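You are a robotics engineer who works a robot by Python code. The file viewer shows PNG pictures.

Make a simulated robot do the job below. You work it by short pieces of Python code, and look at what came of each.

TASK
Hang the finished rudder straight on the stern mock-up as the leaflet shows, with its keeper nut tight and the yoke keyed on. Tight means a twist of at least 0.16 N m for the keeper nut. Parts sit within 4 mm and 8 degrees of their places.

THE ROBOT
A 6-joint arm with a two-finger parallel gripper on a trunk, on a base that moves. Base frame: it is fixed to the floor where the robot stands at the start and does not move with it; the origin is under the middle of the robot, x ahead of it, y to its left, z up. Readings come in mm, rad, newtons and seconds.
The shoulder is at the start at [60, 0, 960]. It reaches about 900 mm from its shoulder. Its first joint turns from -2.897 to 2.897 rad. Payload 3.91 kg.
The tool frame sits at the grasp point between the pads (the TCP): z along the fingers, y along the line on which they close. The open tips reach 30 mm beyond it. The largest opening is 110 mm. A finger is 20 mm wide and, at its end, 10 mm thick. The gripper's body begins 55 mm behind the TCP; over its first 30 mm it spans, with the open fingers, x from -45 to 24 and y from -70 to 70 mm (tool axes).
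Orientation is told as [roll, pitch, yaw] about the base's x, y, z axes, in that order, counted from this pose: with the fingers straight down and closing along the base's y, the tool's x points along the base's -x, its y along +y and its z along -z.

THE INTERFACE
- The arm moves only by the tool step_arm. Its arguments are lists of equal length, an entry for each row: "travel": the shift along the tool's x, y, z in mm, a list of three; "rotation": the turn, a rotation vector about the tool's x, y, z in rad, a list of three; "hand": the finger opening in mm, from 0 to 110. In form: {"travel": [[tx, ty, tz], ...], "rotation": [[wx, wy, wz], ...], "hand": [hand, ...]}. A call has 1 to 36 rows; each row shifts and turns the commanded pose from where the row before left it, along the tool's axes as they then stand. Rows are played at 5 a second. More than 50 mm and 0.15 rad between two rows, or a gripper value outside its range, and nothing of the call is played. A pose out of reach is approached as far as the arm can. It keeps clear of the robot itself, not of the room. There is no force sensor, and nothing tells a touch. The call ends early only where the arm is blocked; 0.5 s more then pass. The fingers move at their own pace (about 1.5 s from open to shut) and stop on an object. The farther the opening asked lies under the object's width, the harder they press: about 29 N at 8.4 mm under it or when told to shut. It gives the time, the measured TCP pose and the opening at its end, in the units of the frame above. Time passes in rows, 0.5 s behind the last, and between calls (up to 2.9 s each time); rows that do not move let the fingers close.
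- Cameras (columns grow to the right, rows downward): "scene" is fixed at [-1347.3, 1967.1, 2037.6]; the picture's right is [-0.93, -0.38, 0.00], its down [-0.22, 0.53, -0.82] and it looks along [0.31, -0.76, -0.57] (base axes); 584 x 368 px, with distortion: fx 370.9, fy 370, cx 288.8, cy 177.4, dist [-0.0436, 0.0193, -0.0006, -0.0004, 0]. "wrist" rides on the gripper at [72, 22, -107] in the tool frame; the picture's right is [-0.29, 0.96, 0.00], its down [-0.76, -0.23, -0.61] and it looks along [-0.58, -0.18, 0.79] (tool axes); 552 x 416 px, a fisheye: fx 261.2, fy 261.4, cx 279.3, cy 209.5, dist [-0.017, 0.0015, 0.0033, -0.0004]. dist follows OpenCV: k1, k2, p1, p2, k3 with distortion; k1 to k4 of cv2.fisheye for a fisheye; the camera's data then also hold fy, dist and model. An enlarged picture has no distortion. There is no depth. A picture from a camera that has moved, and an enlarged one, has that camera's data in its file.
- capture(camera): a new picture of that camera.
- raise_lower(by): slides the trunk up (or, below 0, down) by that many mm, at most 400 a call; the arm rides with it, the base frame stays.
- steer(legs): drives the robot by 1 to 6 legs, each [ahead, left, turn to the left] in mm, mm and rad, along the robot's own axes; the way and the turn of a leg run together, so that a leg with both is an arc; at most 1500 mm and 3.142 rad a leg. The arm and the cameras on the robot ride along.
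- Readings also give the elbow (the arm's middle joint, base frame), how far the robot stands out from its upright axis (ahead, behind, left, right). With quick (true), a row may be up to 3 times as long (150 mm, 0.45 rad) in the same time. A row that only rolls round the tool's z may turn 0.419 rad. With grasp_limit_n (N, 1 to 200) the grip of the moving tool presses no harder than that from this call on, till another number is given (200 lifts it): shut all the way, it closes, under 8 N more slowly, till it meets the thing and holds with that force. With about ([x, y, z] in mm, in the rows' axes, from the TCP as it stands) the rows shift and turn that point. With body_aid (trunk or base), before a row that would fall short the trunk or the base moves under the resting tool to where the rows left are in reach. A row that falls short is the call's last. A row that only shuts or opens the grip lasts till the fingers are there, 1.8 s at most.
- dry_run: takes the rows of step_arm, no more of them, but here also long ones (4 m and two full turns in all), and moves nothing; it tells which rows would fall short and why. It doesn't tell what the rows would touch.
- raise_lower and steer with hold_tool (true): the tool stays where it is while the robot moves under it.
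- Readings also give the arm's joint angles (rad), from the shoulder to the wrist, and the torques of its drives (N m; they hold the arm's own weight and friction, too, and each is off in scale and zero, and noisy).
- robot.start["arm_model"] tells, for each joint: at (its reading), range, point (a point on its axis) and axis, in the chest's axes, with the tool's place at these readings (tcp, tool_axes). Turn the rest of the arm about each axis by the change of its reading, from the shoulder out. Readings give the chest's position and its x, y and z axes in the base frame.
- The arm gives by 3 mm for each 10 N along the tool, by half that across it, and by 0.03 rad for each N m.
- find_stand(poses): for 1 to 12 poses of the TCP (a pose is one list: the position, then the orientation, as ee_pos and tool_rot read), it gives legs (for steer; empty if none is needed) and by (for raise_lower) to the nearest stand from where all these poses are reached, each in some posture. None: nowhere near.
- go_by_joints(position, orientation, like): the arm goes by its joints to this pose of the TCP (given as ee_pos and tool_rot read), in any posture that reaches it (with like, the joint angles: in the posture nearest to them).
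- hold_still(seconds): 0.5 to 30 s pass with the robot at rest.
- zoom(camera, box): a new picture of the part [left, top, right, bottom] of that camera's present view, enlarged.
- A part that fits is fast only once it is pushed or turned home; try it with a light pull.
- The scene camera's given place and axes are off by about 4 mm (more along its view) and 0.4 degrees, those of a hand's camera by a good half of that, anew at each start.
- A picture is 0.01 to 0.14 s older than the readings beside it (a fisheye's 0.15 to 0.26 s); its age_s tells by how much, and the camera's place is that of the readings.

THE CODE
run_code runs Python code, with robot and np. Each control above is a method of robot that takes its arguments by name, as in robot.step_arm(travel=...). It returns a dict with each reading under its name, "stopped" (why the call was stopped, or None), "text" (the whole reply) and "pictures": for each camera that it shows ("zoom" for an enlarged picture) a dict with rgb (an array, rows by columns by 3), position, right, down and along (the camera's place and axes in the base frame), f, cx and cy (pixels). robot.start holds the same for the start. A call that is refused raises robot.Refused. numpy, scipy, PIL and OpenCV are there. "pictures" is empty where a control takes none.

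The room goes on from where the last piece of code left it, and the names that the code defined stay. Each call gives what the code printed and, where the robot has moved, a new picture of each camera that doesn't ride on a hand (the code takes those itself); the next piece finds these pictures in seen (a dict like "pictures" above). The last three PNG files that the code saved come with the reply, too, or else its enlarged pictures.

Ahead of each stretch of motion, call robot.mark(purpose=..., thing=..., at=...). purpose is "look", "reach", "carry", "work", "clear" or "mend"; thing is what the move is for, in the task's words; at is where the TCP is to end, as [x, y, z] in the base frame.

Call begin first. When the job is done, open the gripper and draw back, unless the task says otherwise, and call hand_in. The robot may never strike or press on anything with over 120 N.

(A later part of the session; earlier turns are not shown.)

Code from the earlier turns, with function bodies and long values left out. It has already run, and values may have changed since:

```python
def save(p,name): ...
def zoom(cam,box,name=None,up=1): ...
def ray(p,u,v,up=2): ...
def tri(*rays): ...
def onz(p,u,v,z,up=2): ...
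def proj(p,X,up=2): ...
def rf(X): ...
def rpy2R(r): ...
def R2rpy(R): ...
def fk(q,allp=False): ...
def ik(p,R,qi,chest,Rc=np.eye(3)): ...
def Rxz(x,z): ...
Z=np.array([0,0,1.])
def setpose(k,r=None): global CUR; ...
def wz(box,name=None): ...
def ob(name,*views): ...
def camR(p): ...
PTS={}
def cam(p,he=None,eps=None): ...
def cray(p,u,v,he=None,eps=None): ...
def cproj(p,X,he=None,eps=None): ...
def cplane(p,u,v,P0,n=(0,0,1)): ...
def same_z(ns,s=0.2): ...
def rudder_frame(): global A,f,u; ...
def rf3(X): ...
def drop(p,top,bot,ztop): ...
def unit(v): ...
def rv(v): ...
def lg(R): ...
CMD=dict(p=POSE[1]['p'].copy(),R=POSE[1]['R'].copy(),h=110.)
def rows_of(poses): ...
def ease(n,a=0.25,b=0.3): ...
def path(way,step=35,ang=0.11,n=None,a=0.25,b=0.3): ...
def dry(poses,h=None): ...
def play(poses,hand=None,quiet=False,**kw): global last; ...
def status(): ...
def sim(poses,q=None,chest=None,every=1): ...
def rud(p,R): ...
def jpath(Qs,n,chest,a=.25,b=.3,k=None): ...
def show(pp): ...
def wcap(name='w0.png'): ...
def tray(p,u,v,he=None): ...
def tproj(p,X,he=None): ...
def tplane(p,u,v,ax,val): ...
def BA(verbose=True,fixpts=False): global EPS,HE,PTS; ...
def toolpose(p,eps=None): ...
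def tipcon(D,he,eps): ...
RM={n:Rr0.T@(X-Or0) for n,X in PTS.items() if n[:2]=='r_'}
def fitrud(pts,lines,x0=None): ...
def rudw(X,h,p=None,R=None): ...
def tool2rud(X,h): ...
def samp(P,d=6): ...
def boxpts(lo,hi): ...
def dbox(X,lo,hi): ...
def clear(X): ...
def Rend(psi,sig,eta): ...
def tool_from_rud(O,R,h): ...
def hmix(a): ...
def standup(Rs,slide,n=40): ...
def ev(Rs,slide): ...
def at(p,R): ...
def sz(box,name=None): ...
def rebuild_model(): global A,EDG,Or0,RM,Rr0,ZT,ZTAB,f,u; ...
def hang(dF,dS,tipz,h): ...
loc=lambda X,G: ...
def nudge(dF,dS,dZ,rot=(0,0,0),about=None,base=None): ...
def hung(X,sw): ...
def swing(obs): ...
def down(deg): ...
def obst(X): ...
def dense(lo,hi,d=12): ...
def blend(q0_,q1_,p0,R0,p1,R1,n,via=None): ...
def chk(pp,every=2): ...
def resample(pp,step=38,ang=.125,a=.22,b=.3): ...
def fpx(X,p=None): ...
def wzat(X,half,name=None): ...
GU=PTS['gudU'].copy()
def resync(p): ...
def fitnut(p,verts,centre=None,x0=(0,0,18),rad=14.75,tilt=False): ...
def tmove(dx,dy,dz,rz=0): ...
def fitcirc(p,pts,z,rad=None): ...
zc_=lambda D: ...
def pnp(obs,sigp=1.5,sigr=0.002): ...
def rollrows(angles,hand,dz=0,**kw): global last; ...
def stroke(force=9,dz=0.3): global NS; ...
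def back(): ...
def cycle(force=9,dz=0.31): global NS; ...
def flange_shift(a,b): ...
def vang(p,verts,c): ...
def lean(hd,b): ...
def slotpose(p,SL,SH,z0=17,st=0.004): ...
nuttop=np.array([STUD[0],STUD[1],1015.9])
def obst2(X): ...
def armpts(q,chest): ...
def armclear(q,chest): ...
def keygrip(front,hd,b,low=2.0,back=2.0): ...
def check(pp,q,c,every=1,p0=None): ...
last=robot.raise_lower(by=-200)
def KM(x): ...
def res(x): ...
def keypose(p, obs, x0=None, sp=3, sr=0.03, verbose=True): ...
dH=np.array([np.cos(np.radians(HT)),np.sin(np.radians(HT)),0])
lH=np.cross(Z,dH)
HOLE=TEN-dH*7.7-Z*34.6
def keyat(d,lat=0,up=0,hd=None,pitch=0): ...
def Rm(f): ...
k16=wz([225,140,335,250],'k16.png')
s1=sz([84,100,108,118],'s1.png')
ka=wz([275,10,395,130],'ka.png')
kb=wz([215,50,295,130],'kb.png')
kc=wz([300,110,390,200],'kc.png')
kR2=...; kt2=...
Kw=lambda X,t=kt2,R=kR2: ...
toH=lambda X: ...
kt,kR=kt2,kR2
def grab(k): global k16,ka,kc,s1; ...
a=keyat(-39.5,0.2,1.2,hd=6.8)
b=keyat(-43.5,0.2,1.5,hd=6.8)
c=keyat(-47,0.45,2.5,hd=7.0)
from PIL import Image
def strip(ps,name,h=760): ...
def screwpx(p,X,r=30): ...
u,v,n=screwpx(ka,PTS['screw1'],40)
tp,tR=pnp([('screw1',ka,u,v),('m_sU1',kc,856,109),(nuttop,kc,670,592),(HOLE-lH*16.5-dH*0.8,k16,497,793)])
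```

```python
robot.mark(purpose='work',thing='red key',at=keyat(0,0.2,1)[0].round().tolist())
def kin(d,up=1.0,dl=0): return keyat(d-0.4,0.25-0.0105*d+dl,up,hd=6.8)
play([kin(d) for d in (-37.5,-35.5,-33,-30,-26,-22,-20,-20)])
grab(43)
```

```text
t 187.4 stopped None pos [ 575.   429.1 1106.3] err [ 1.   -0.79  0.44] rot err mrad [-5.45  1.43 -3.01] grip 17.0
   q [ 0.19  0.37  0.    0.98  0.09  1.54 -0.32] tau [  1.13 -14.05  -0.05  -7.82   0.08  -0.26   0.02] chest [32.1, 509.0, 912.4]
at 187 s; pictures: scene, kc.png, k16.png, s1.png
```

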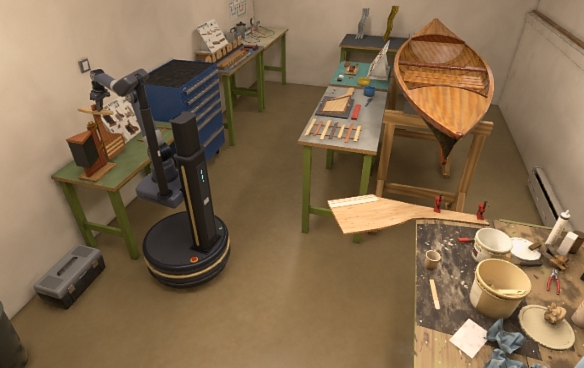

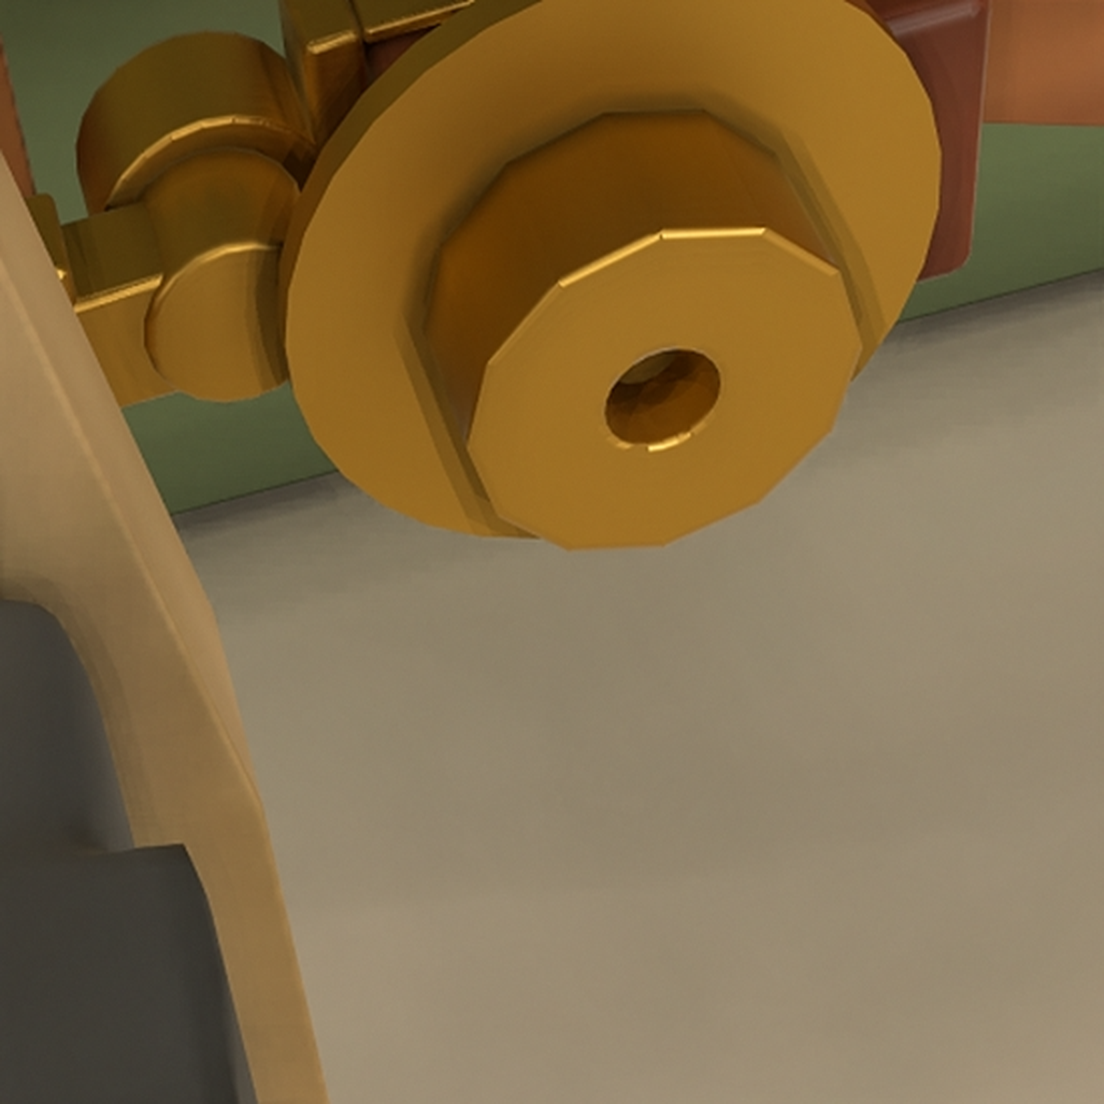

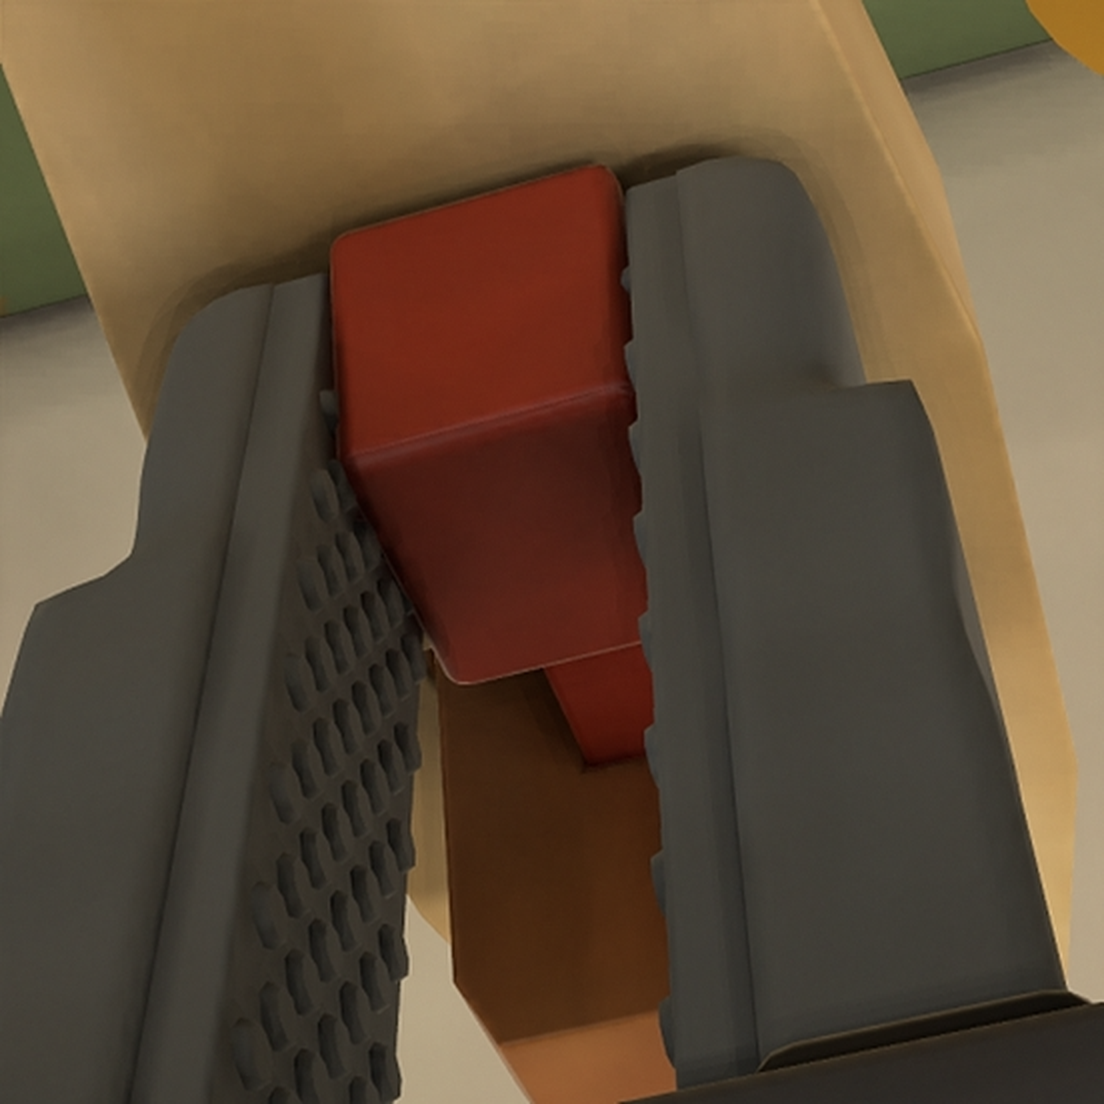

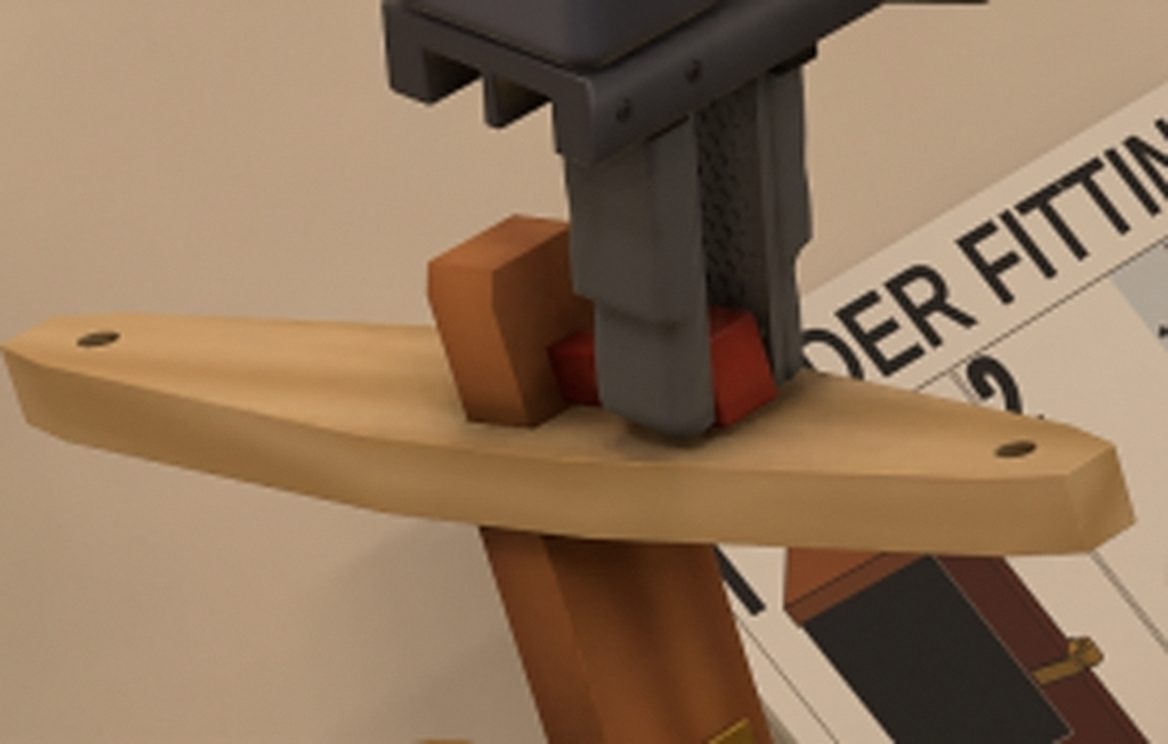

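```python
play([kin(d,0.8) for d in (-17.5,-14,-10.5,-7,-4.5,-3,-3)])
grab(44)
```

```text
t 188.9 stopped None pos [ 589.9  431.9 1107.3] err [-0.98 -0.01  1.64] rot err mrad [-5.45  1.43 -3.01] grip 17.0
   q [ 0.18  0.42  0.    0.93  0.08  1.55 -0.3 ] tau [  1.01 -14.91   0.04  -7.52   0.19  -0.36  -0.01] chest [32.2, 509.0, 912.4]
at 189 s; pictures: scene, kc.png, k16.png, s1.png
```

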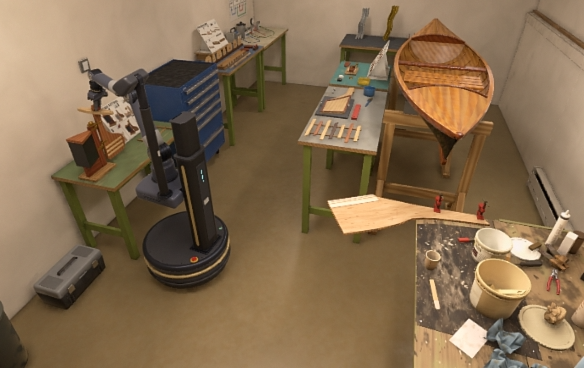

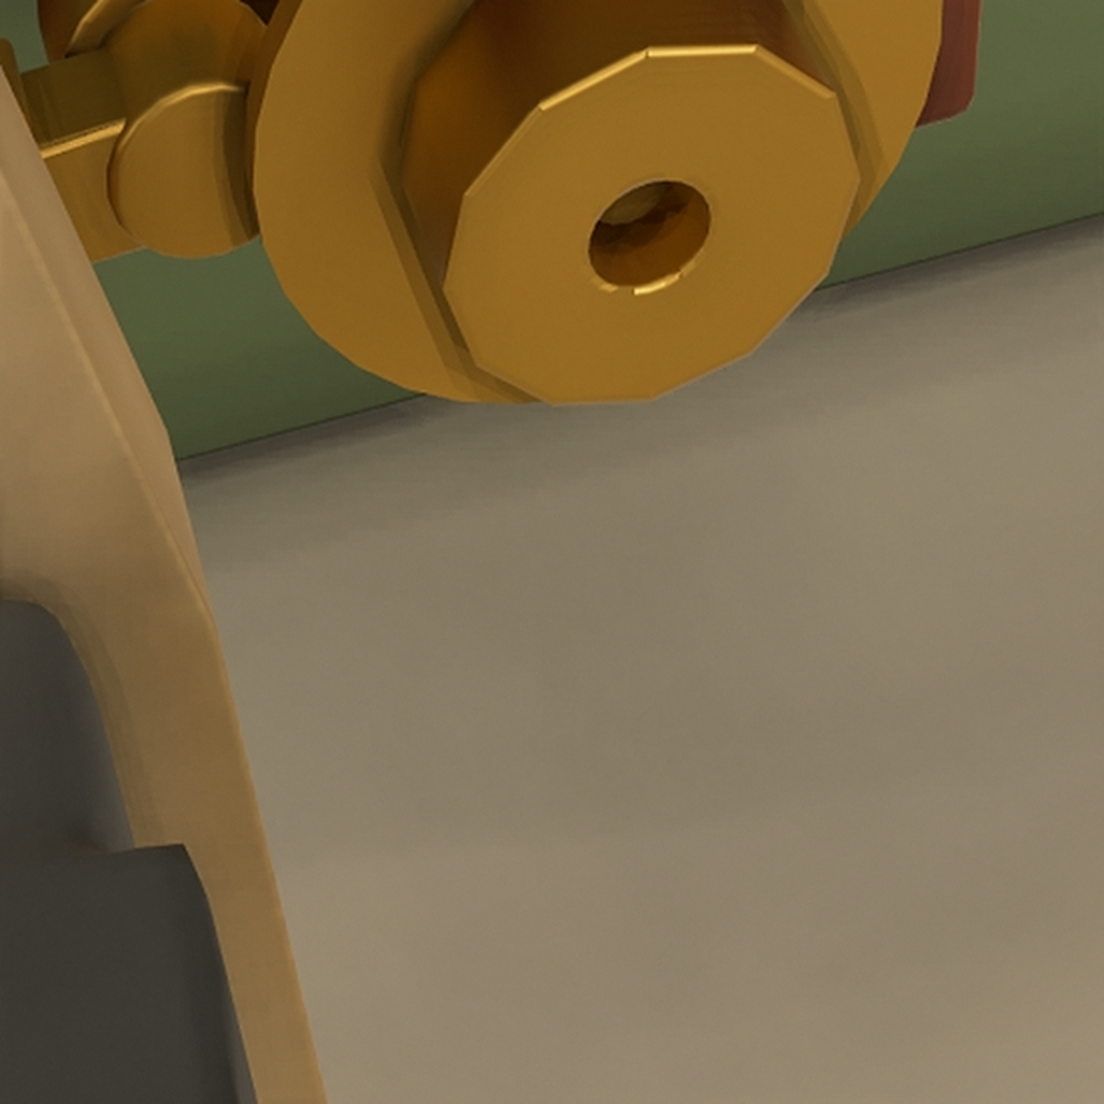

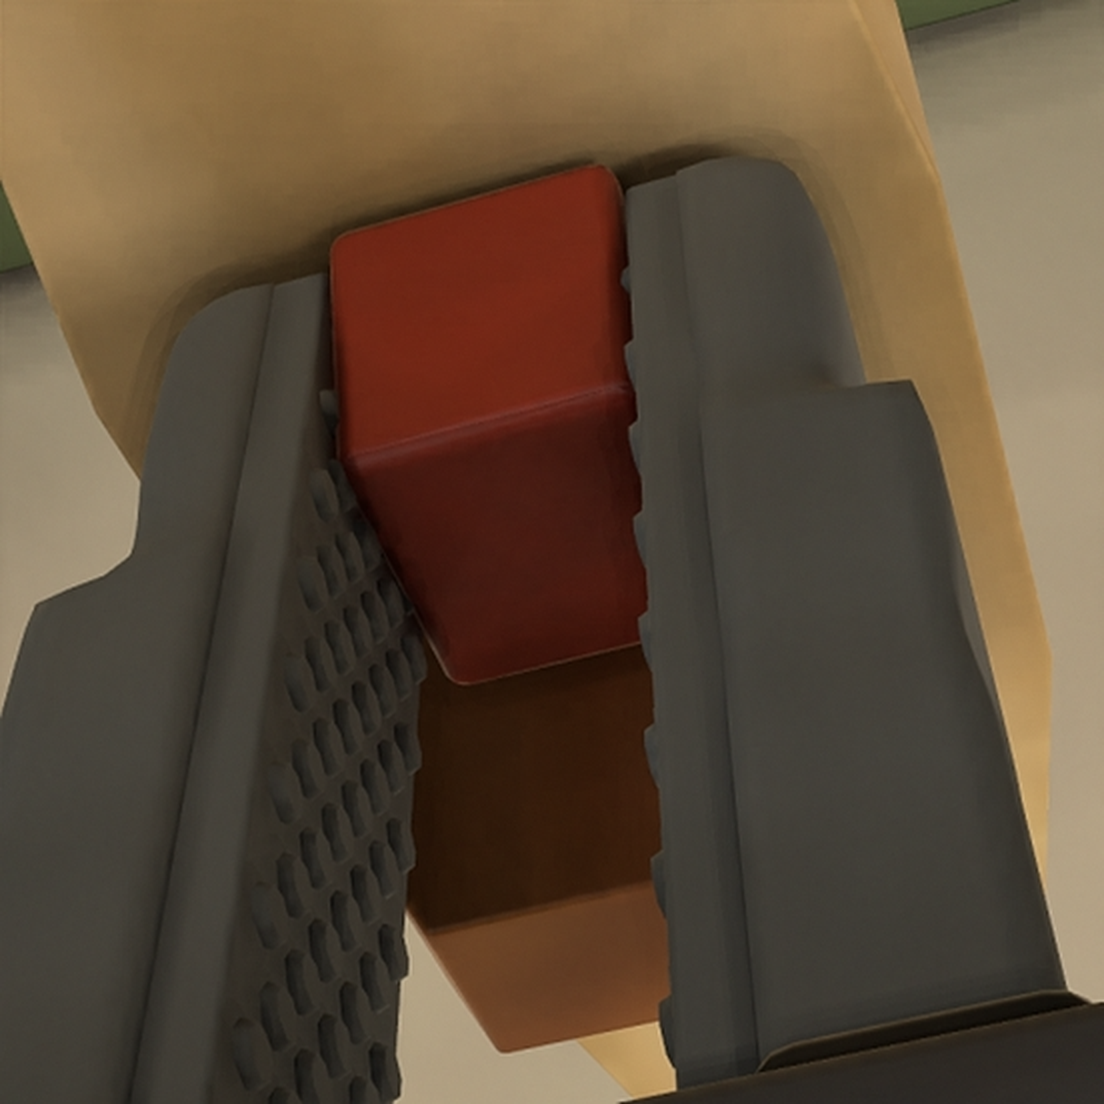

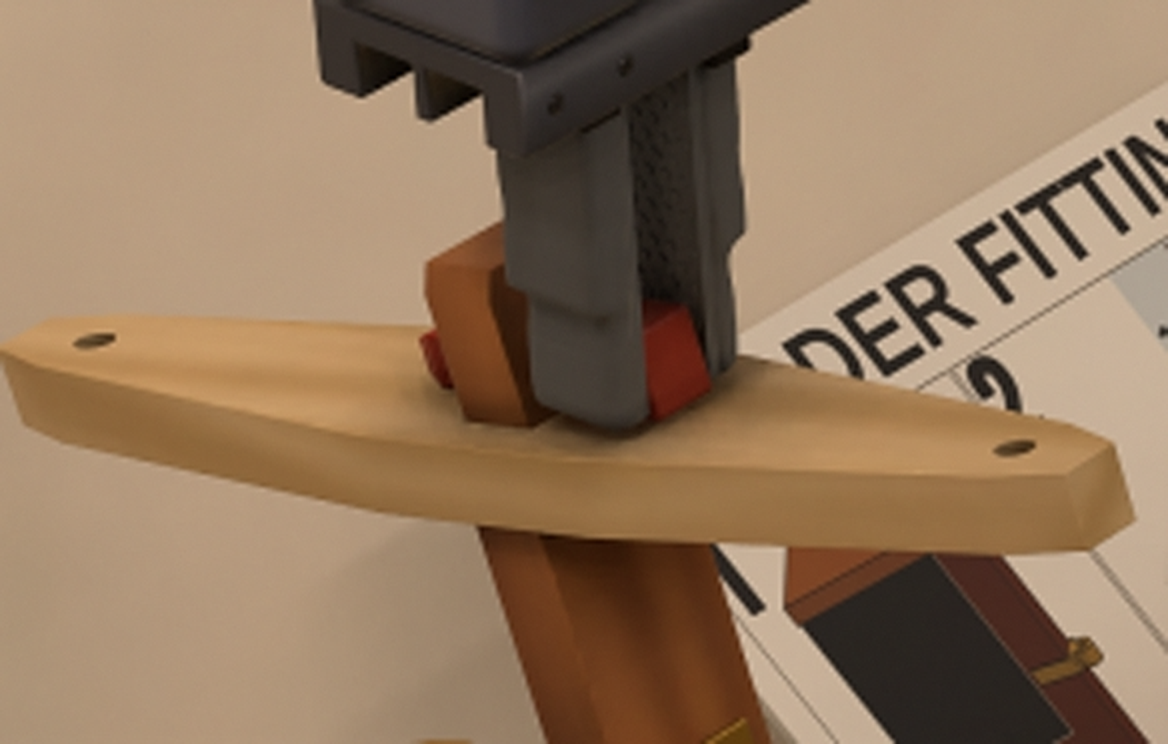

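```python
def kplane(p,u,v,ax,val):
    o,d=tray(p,u,v);o=kR.T@(o-kt);d=kR.T@d;return o+d*(val-o[ax])/d[ax]
for h in (32.5,33.5,34.5):
    print(h,kplane(k16,430,931,2,h),kplane(k16,655,881,2,h),kplane(k16,501,1052,2,h),kplane(k16,660,1022,2,h))
s4=sz([84,104,130,170],'s4.png')
for n in ['r_st1','r_st2','r_st3','r_st4','r_st5','r_st6','r_e5','r_e6']: print(n,cproj(s4,hung(RM[n],0)),cproj(s4,hung(RM[n],np.radians(2))))
```

```text
32.5 [  5.27 -12.88  32.5 ] [ 5.37  1.23 32.5 ] [ 20.85 -13.02  32.5 ] [21.4  -2.39 32.5 ]
33.5 [  3.79 -12.46  33.5 ] [ 3.89  1.48 33.5 ] [ 19.18 -12.6   33.5 ] [19.73 -2.09 33.5 ]
34.5 [  2.31 -12.04  34.5 ] [ 2.41  1.73 34.5 ] [ 17.52 -12.18  34.5 ] [18.05 -1.8  34.5 ]
r_st1 [[573.01 482.31]] [[572.27 481.92]]
r_st2 [[580.36 505.4 ]] [[579.62 505.01]]
r_st3 [[586.86 525.76]] [[586.13 525.38]]
r_st4 [[594.19 548.21]] [[593.45 547.82]]
r_st5 [[600.77 568.41]] [[600.03 568.02]]
r_st6 [[608.15 590.52]] [[607.41 590.12]]
r_e5 [[777.82 439.24]] [[769.13 437.68]]
r_e6 [[783.41 456.61]] [[774.72 455.05]]
at 189 s; pictures: s4.png
```

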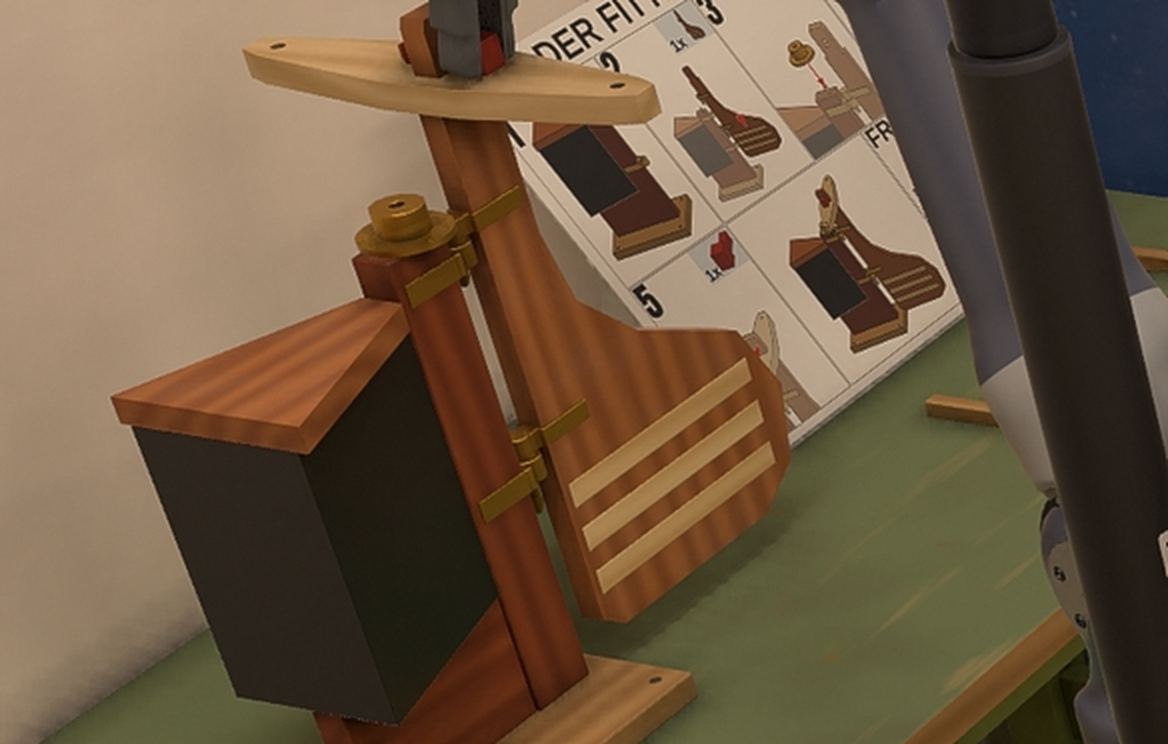

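```python
Hc0=HOLE+dH*7.7+lH*0.2
def khome(s,hd,g,up=0.8,lat=0):
    c=GU*[1,1,0]+rv(Z*np.radians(s-0.6))@(Hc0-GU*[1,1,0]);Rk=rv(Z*np.radians(hd));R=Rk@kR.T
    return c-Rk[:,0]*(7.7+g)+Rk[:,1]*lat+Z*up-R@kt,R
print(khome(2,6.8,4.3)[0],CMD['p'])
t0=np.array(last['joint torques'])
play([khome(1.5,5.8,3),khome(.7,4.5,1.8),khome(0,3.5,.4),khome(0,3.4,-1),khome(0,3.4,-1.6),khome(0,3.4,-1.6)])
print(np.array(last['joint torques'])-t0)
grab(45);s4=sz([84,104,130,170],'s4.png')
```

```text
[ 590.87  431.97 1105.66] [ 590.88  431.91 1105.66]
t 190.2 stopped None pos [ 595.6  434.2 1106.1] err [0.27 0.2  0.44] rot err mrad [-0.87  7.05  2.63] grip 17.0
   q [ 0.17  0.43  0.    0.91  0.07  1.56 -0.24] tau [  1.26 -13.96  -0.04  -9.2    0.18  -1.41   0.18] chest [31.7, 509.1, 912.4]
[ 0.25  0.95 -0.08 -1.68 -0.01 -1.05  0.19]
at 190 s; pictures: scene, k16.png, s1.png, s4.png
```

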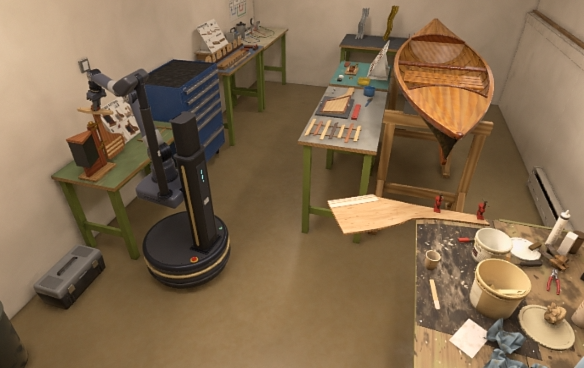

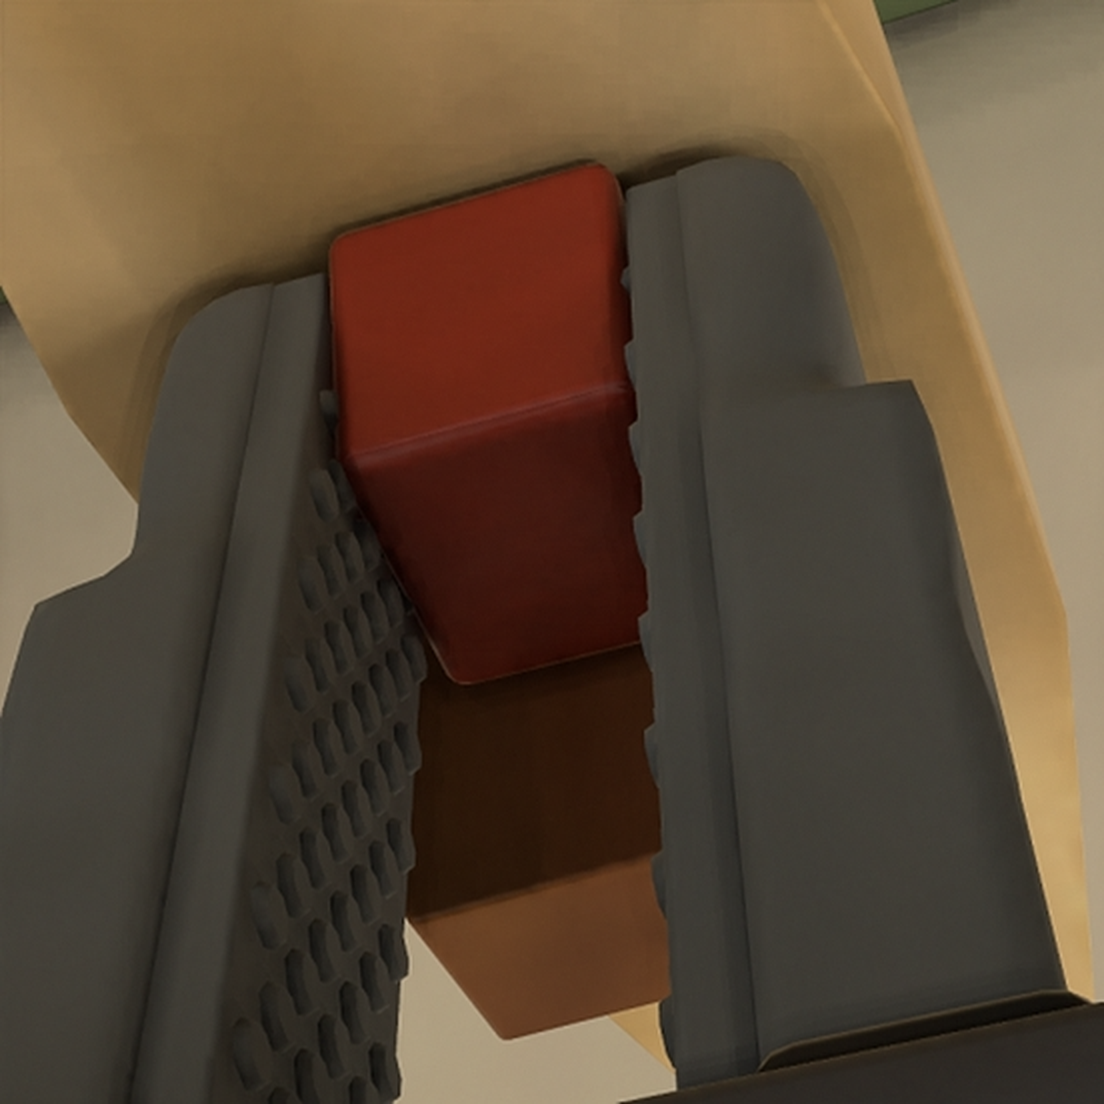

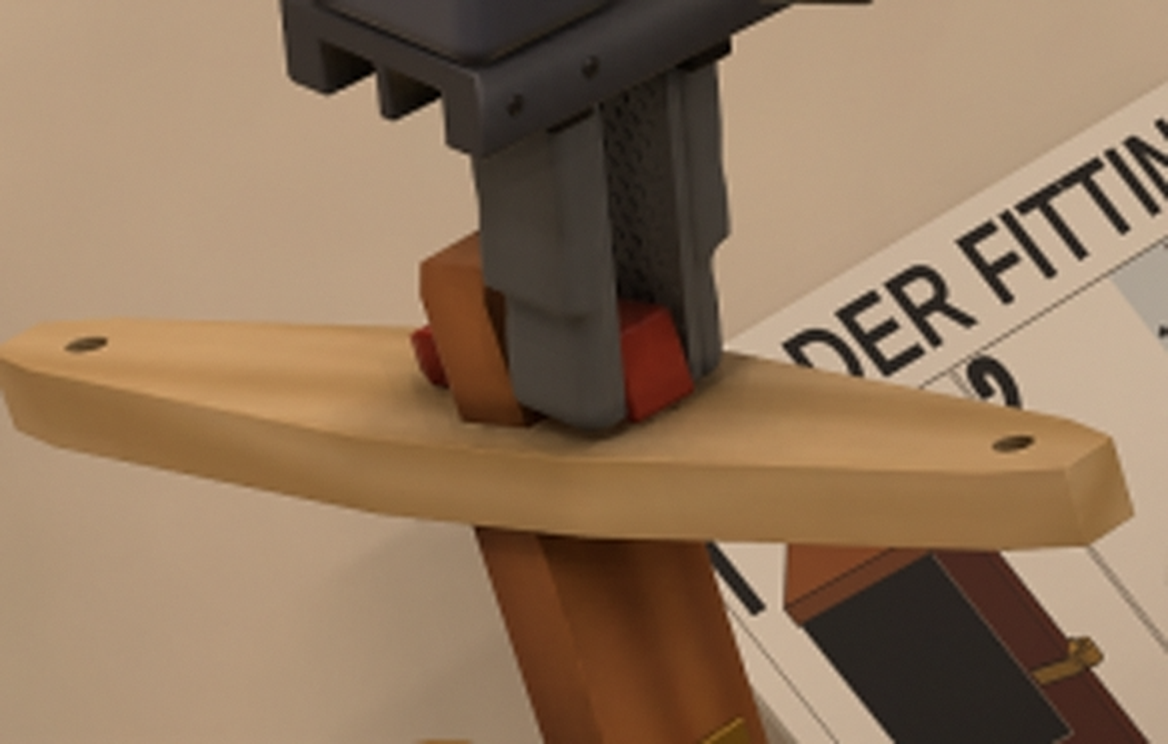

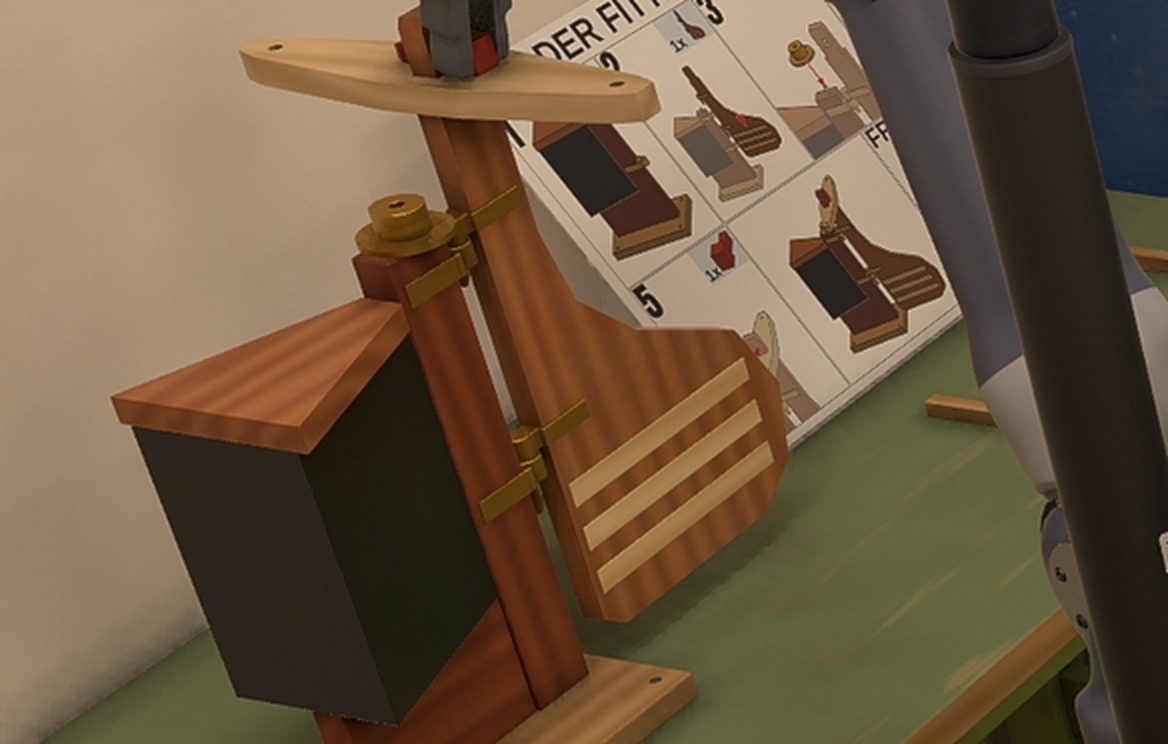

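```python
kt3,kR3=keypose(k16,[('rtR',343,460),('ftR',456,686),('rbR',329,236),('rbL',609,159)],x0=(kt,kR),sp=1.5,sr=0.01)
for h in (32.5,33.5,34.5):
    a,b,c,d=kplane(k16,415,921,2,h),kplane(k16,651,854,2,h),kplane(k16,506,1039,2,h),kplane(k16,668,1003,2,h)
    print(h,a,b,c,d,'skew',np.degrees(np.arctan2(-(b-a)[0],(b-a)[1])),np.degrees(np.arctan2(-(d-c)[0],(d-c)[1])))
s5=sz([104,128,124,146],'s5.png');s6=sz([100,136,116,152],'s6.png')
for n in ['r_st1','r_st2','r_st3','r_st4','r_st5','r_st6','r_e5','r_e6']: print(n,cproj(s5,hung(RM[n],0)),cproj(s6,hung(RM[n],0)))
s7=sz([100,126,124,152],'s7.png')
for n in ['r_st1','r_st2','r_st3','r_st4','r_st5','r_st6','r_e5','r_e6']: print(n,cproj(s7,hung(RM[n],0)))
```

```text
key d [ 0.29 -0.03 -0.37] [-0.25  0.02 -0.28] res [-1.  0.  0.  0.  2. -1. -1.  0.]
32.5 [  3.87 -13.38  32.5 ] [ 2.51  1.69 32.5 ] [ 19.39 -12.25  32.5 ] [19.3  -1.34 32.5 ] skew 5.13174443221886 0.45156373289575846
33.5 [  2.4  -12.95  33.5 ] [ 1.07  1.94 33.5 ] [ 17.74 -11.84  33.5 ] [17.66 -1.06 33.5 ] skew 5.131744432218838 0.45156373289550816
34.5 [  0.94 -12.53  34.5 ] [-0.38  2.18 34.5 ] [ 16.1  -11.42  34.5 ] [16.01 -0.78 34.5 ] skew 5.131744432218925 0.4515637328955577
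r_st1 [[334.3  665.87]] [[519.1  452.67]]
r_st2 [[354.22 728.45]] [[539.02 515.25]]
r_st3 [[371.84 783.65]] [[556.64 570.45]]
r_st4 [[391.7 844.5]] [[576.5 631.3]]
r_st5 [[409.54 899.24]] [[594.34 686.04]]
r_st6 [[429.53 959.15]] [[614.33 745.95]]
r_e5 [[889.39 549.14]] [[1074.19  335.94]]
r_e6 [[904.54 596.23]] [[1089.34  383.03]]
r_st1 [[408.1 590.4]]
r_st2 [[426.74 648.95]]
r_st3 [[443.23 700.59]]
r_st4 [[461.8  757.51]]
r_st5 [[478.49 808.72]]
r_st6 [[497.19 864.76]]
r_e5 [[927.37 481.2 ]]
r_e6 [[941.55 525.26]]
at 190 s; pictures: s5.png, s6.png, s7.png
```

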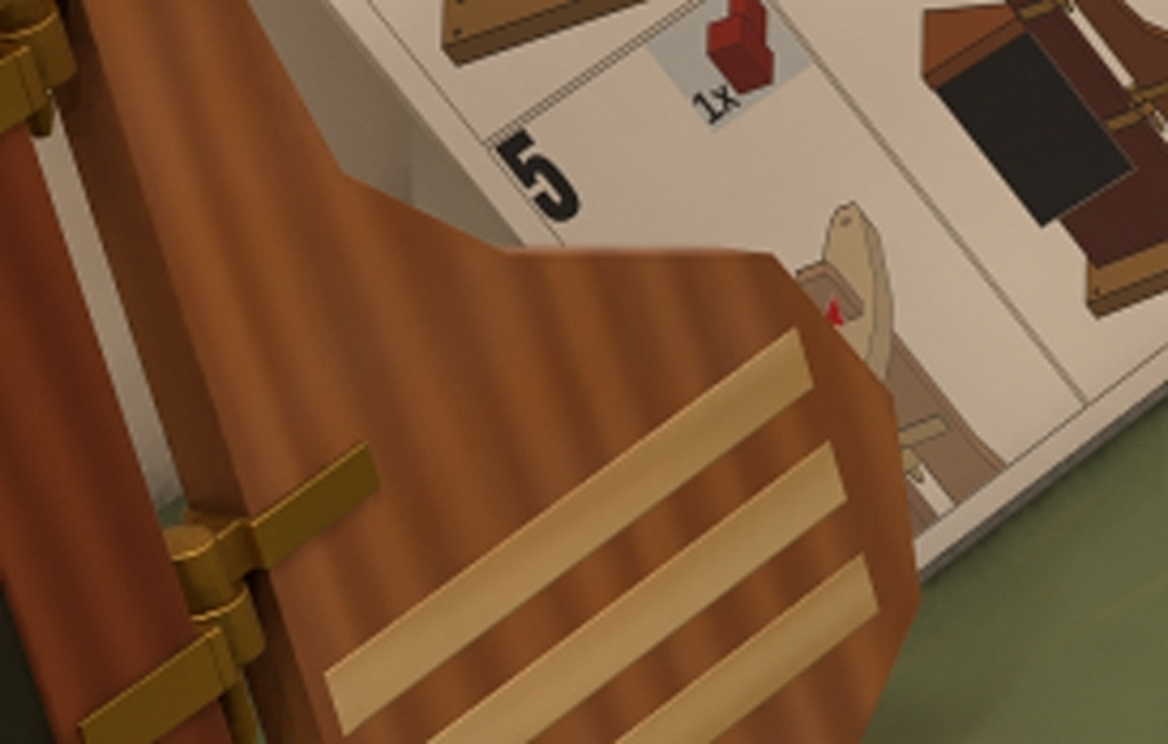

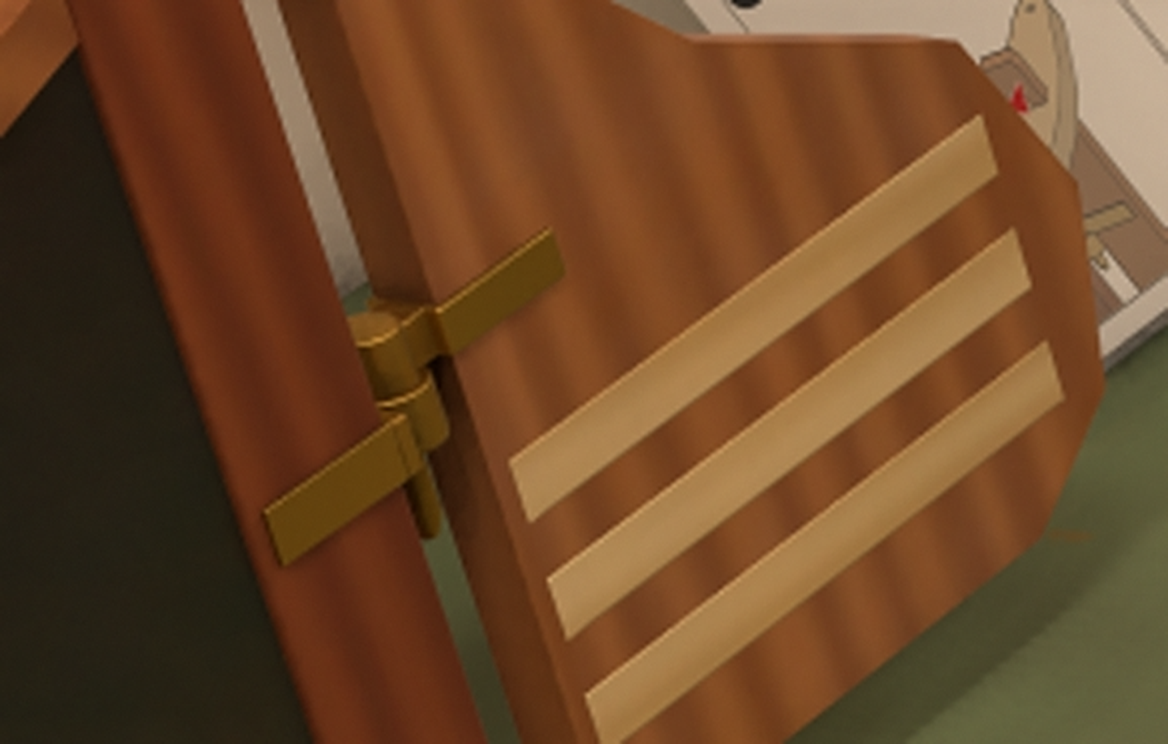

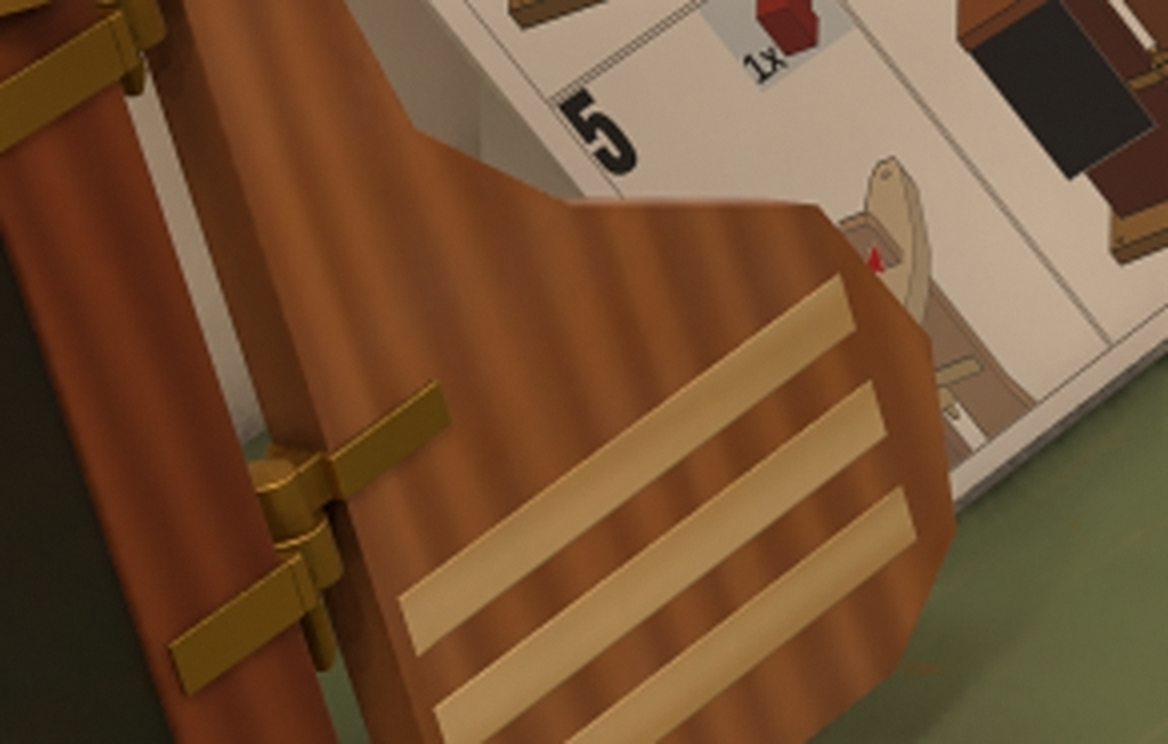

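```python
a=khome(0,3.4,0.3);b=khome(-1.2,2.4,1.2);c=khome(-1.6,2.0,1.5)
play([a,b,c,c,c])
print(np.array(last['joint torques'])-t0)
def look(k):
    global k16,s1,s7
    setpose(k);k16=wz([235,180,335,270],'k16.png');s1=sz([84,100,108,118],'s1.png');s7=sz([100,126,124,152],'s7.png')
look(46)
```

```text
t 191.3 stopped None pos [ 591.8  434.6 1107.4] err [0.62 0.2  1.74] rot err mrad [-2.5   4.   -3.45] grip 17.0
   q [ 0.17  0.42  0.    0.92  0.06  1.55 -0.21] tau [  1.34 -14.53  -0.01  -8.31  -0.06  -0.51   0.01] chest [32.2, 509.1, 912.4]
[ 0.33  0.38 -0.05 -0.79 -0.25 -0.15  0.02]
at 191 s; pictures: scene, k16.png, s1.png, s7.png
```

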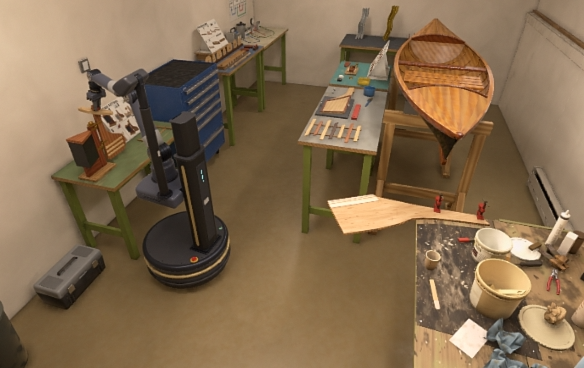

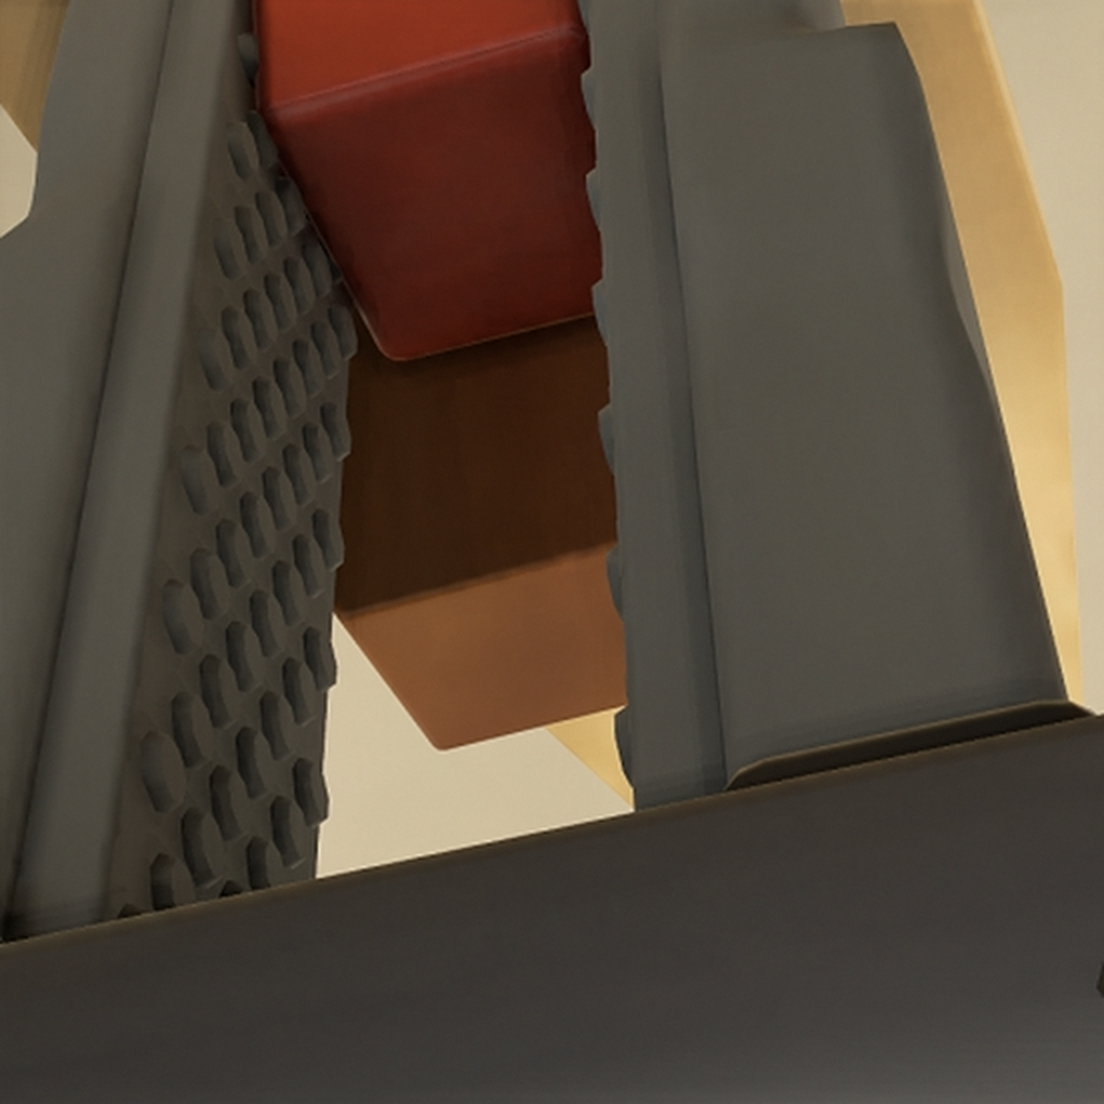

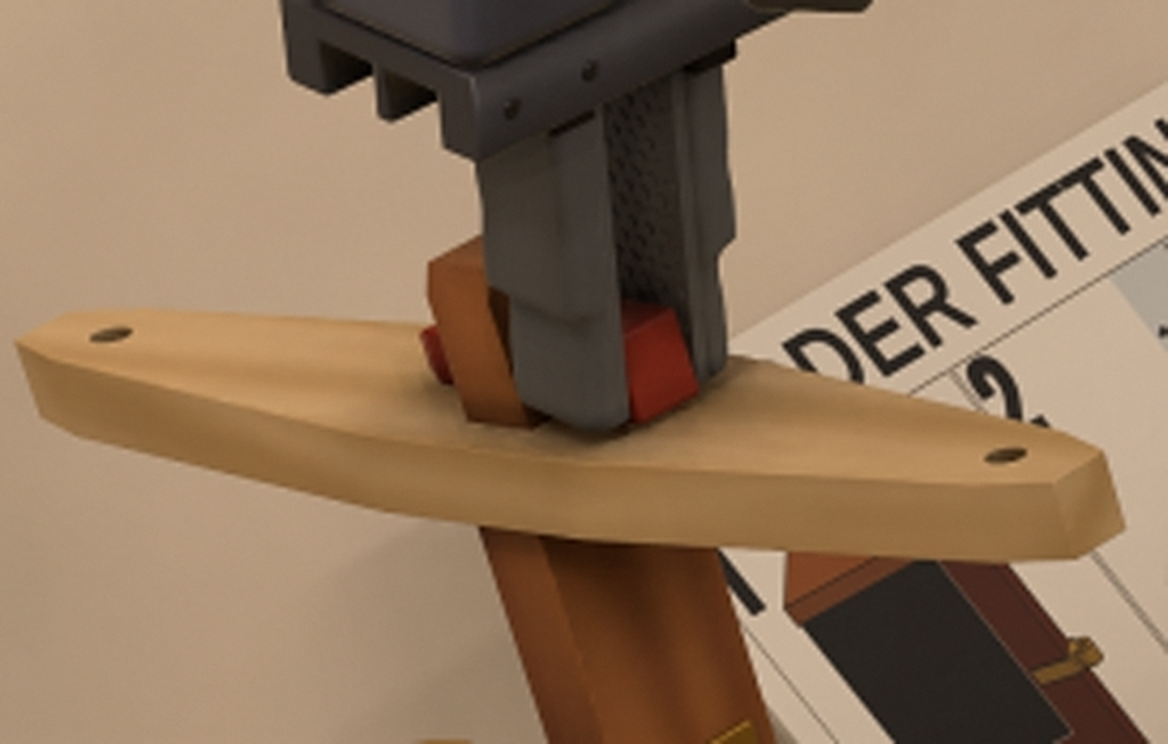

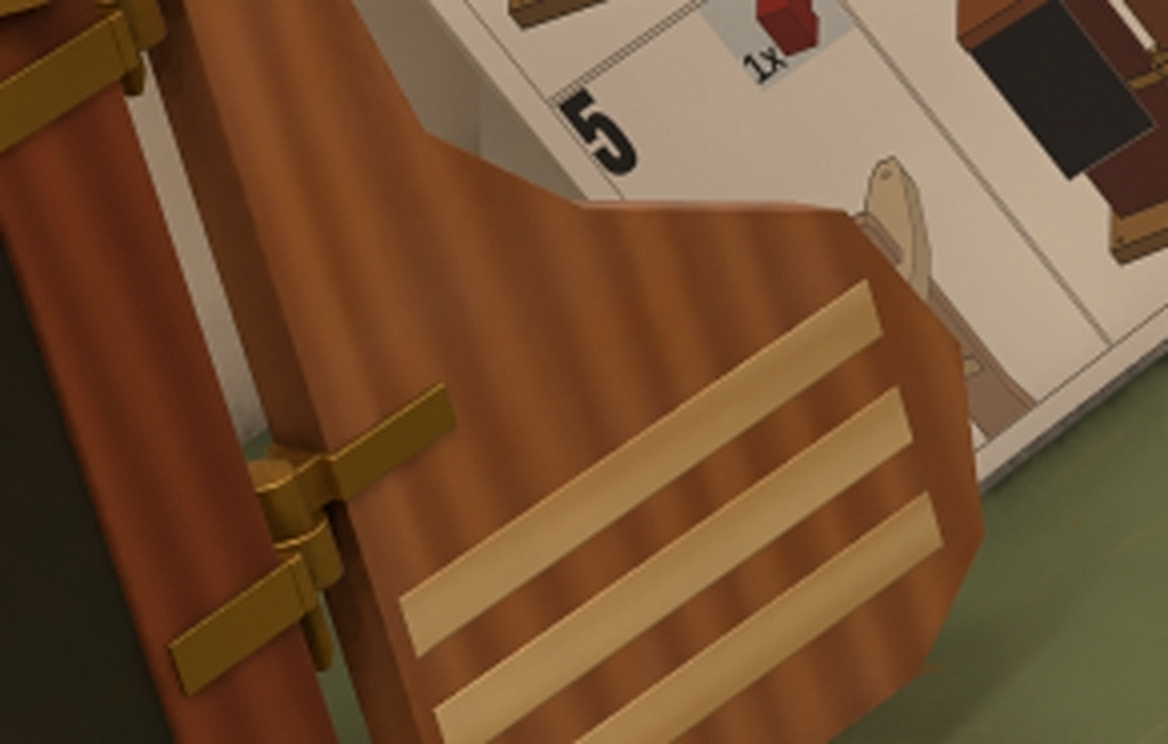

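```python
def gap(a,b,c,d):
    for h in (32.5,33.5):
        A,B,C,D=[kplane(k16,*x,2,h) for x in (a,b,c,d)]
        print(h,A,B,C,D,'skew',np.degrees(np.arctan2(-(B-A)[0],(B-A)[1])).round(1),np.degrees(np.arctan2(-(D-C)[0],(D-C)[1])).round(1),'side',np.degrees(np.arctan2((C-A)[1],(C-A)[0])).round(1))
gap((345,617),(612,544),(439,751),(622,707))
swing([('r_st1',s7,399,600),('r_st2',s7,418,658),('r_st3',s7,434,710),('r_e5',s7,927,492),('r_e6',s7,943,545)])
ka=wz([275,5,395,125],'ka.png');kb=wz([170,50,310,190],'kb.png')
for n in ['screw1','m_sL1','m_sU1']: print(cproj(ka,PTS[n]))
print({k:RM[k] for k in ['r_st1','r_st5','r_st6','r_e5','r_e6']})
```

```text
32.5 [  3.36 -13.12  32.5 ] [ 2.25  2.12 32.5 ] [ 18.96 -12.45  32.5 ] [18.52 -1.28 32.5 ] skew 4.2 2.3 side 2.5
33.5 [  1.9 -12.7  33.5] [ 0.81  2.36 33.5 ] [ 17.32 -12.03  33.5 ] [16.88 -1.   33.5 ] skew 4.2 2.3 side 2.5
swing deg -1.039549900951431 px off [-10.25  10.51] [-0.2  1.4 -0.6  2.  -0.1  1.6  1.3  1.9 -0.5 -7. ]
[[119.05 194.85]]
[[448.57 466.76]]
[[668.48 751.85]]
{'r_st1': array([  -5.81, -243.48,   -8.  ]), 'r_st5': array([  -5.87, -303.63,   -7.96]), 'r_st6': array([  -6.02, -319.41,   -8.  ]), 'r_e5': array([-174.79, -304.23,   -8.  ]), 'r_e6': array([-175.29, -317.23,   -8.  ])}
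at 191 s; pictures: ka.png, kb.png
```

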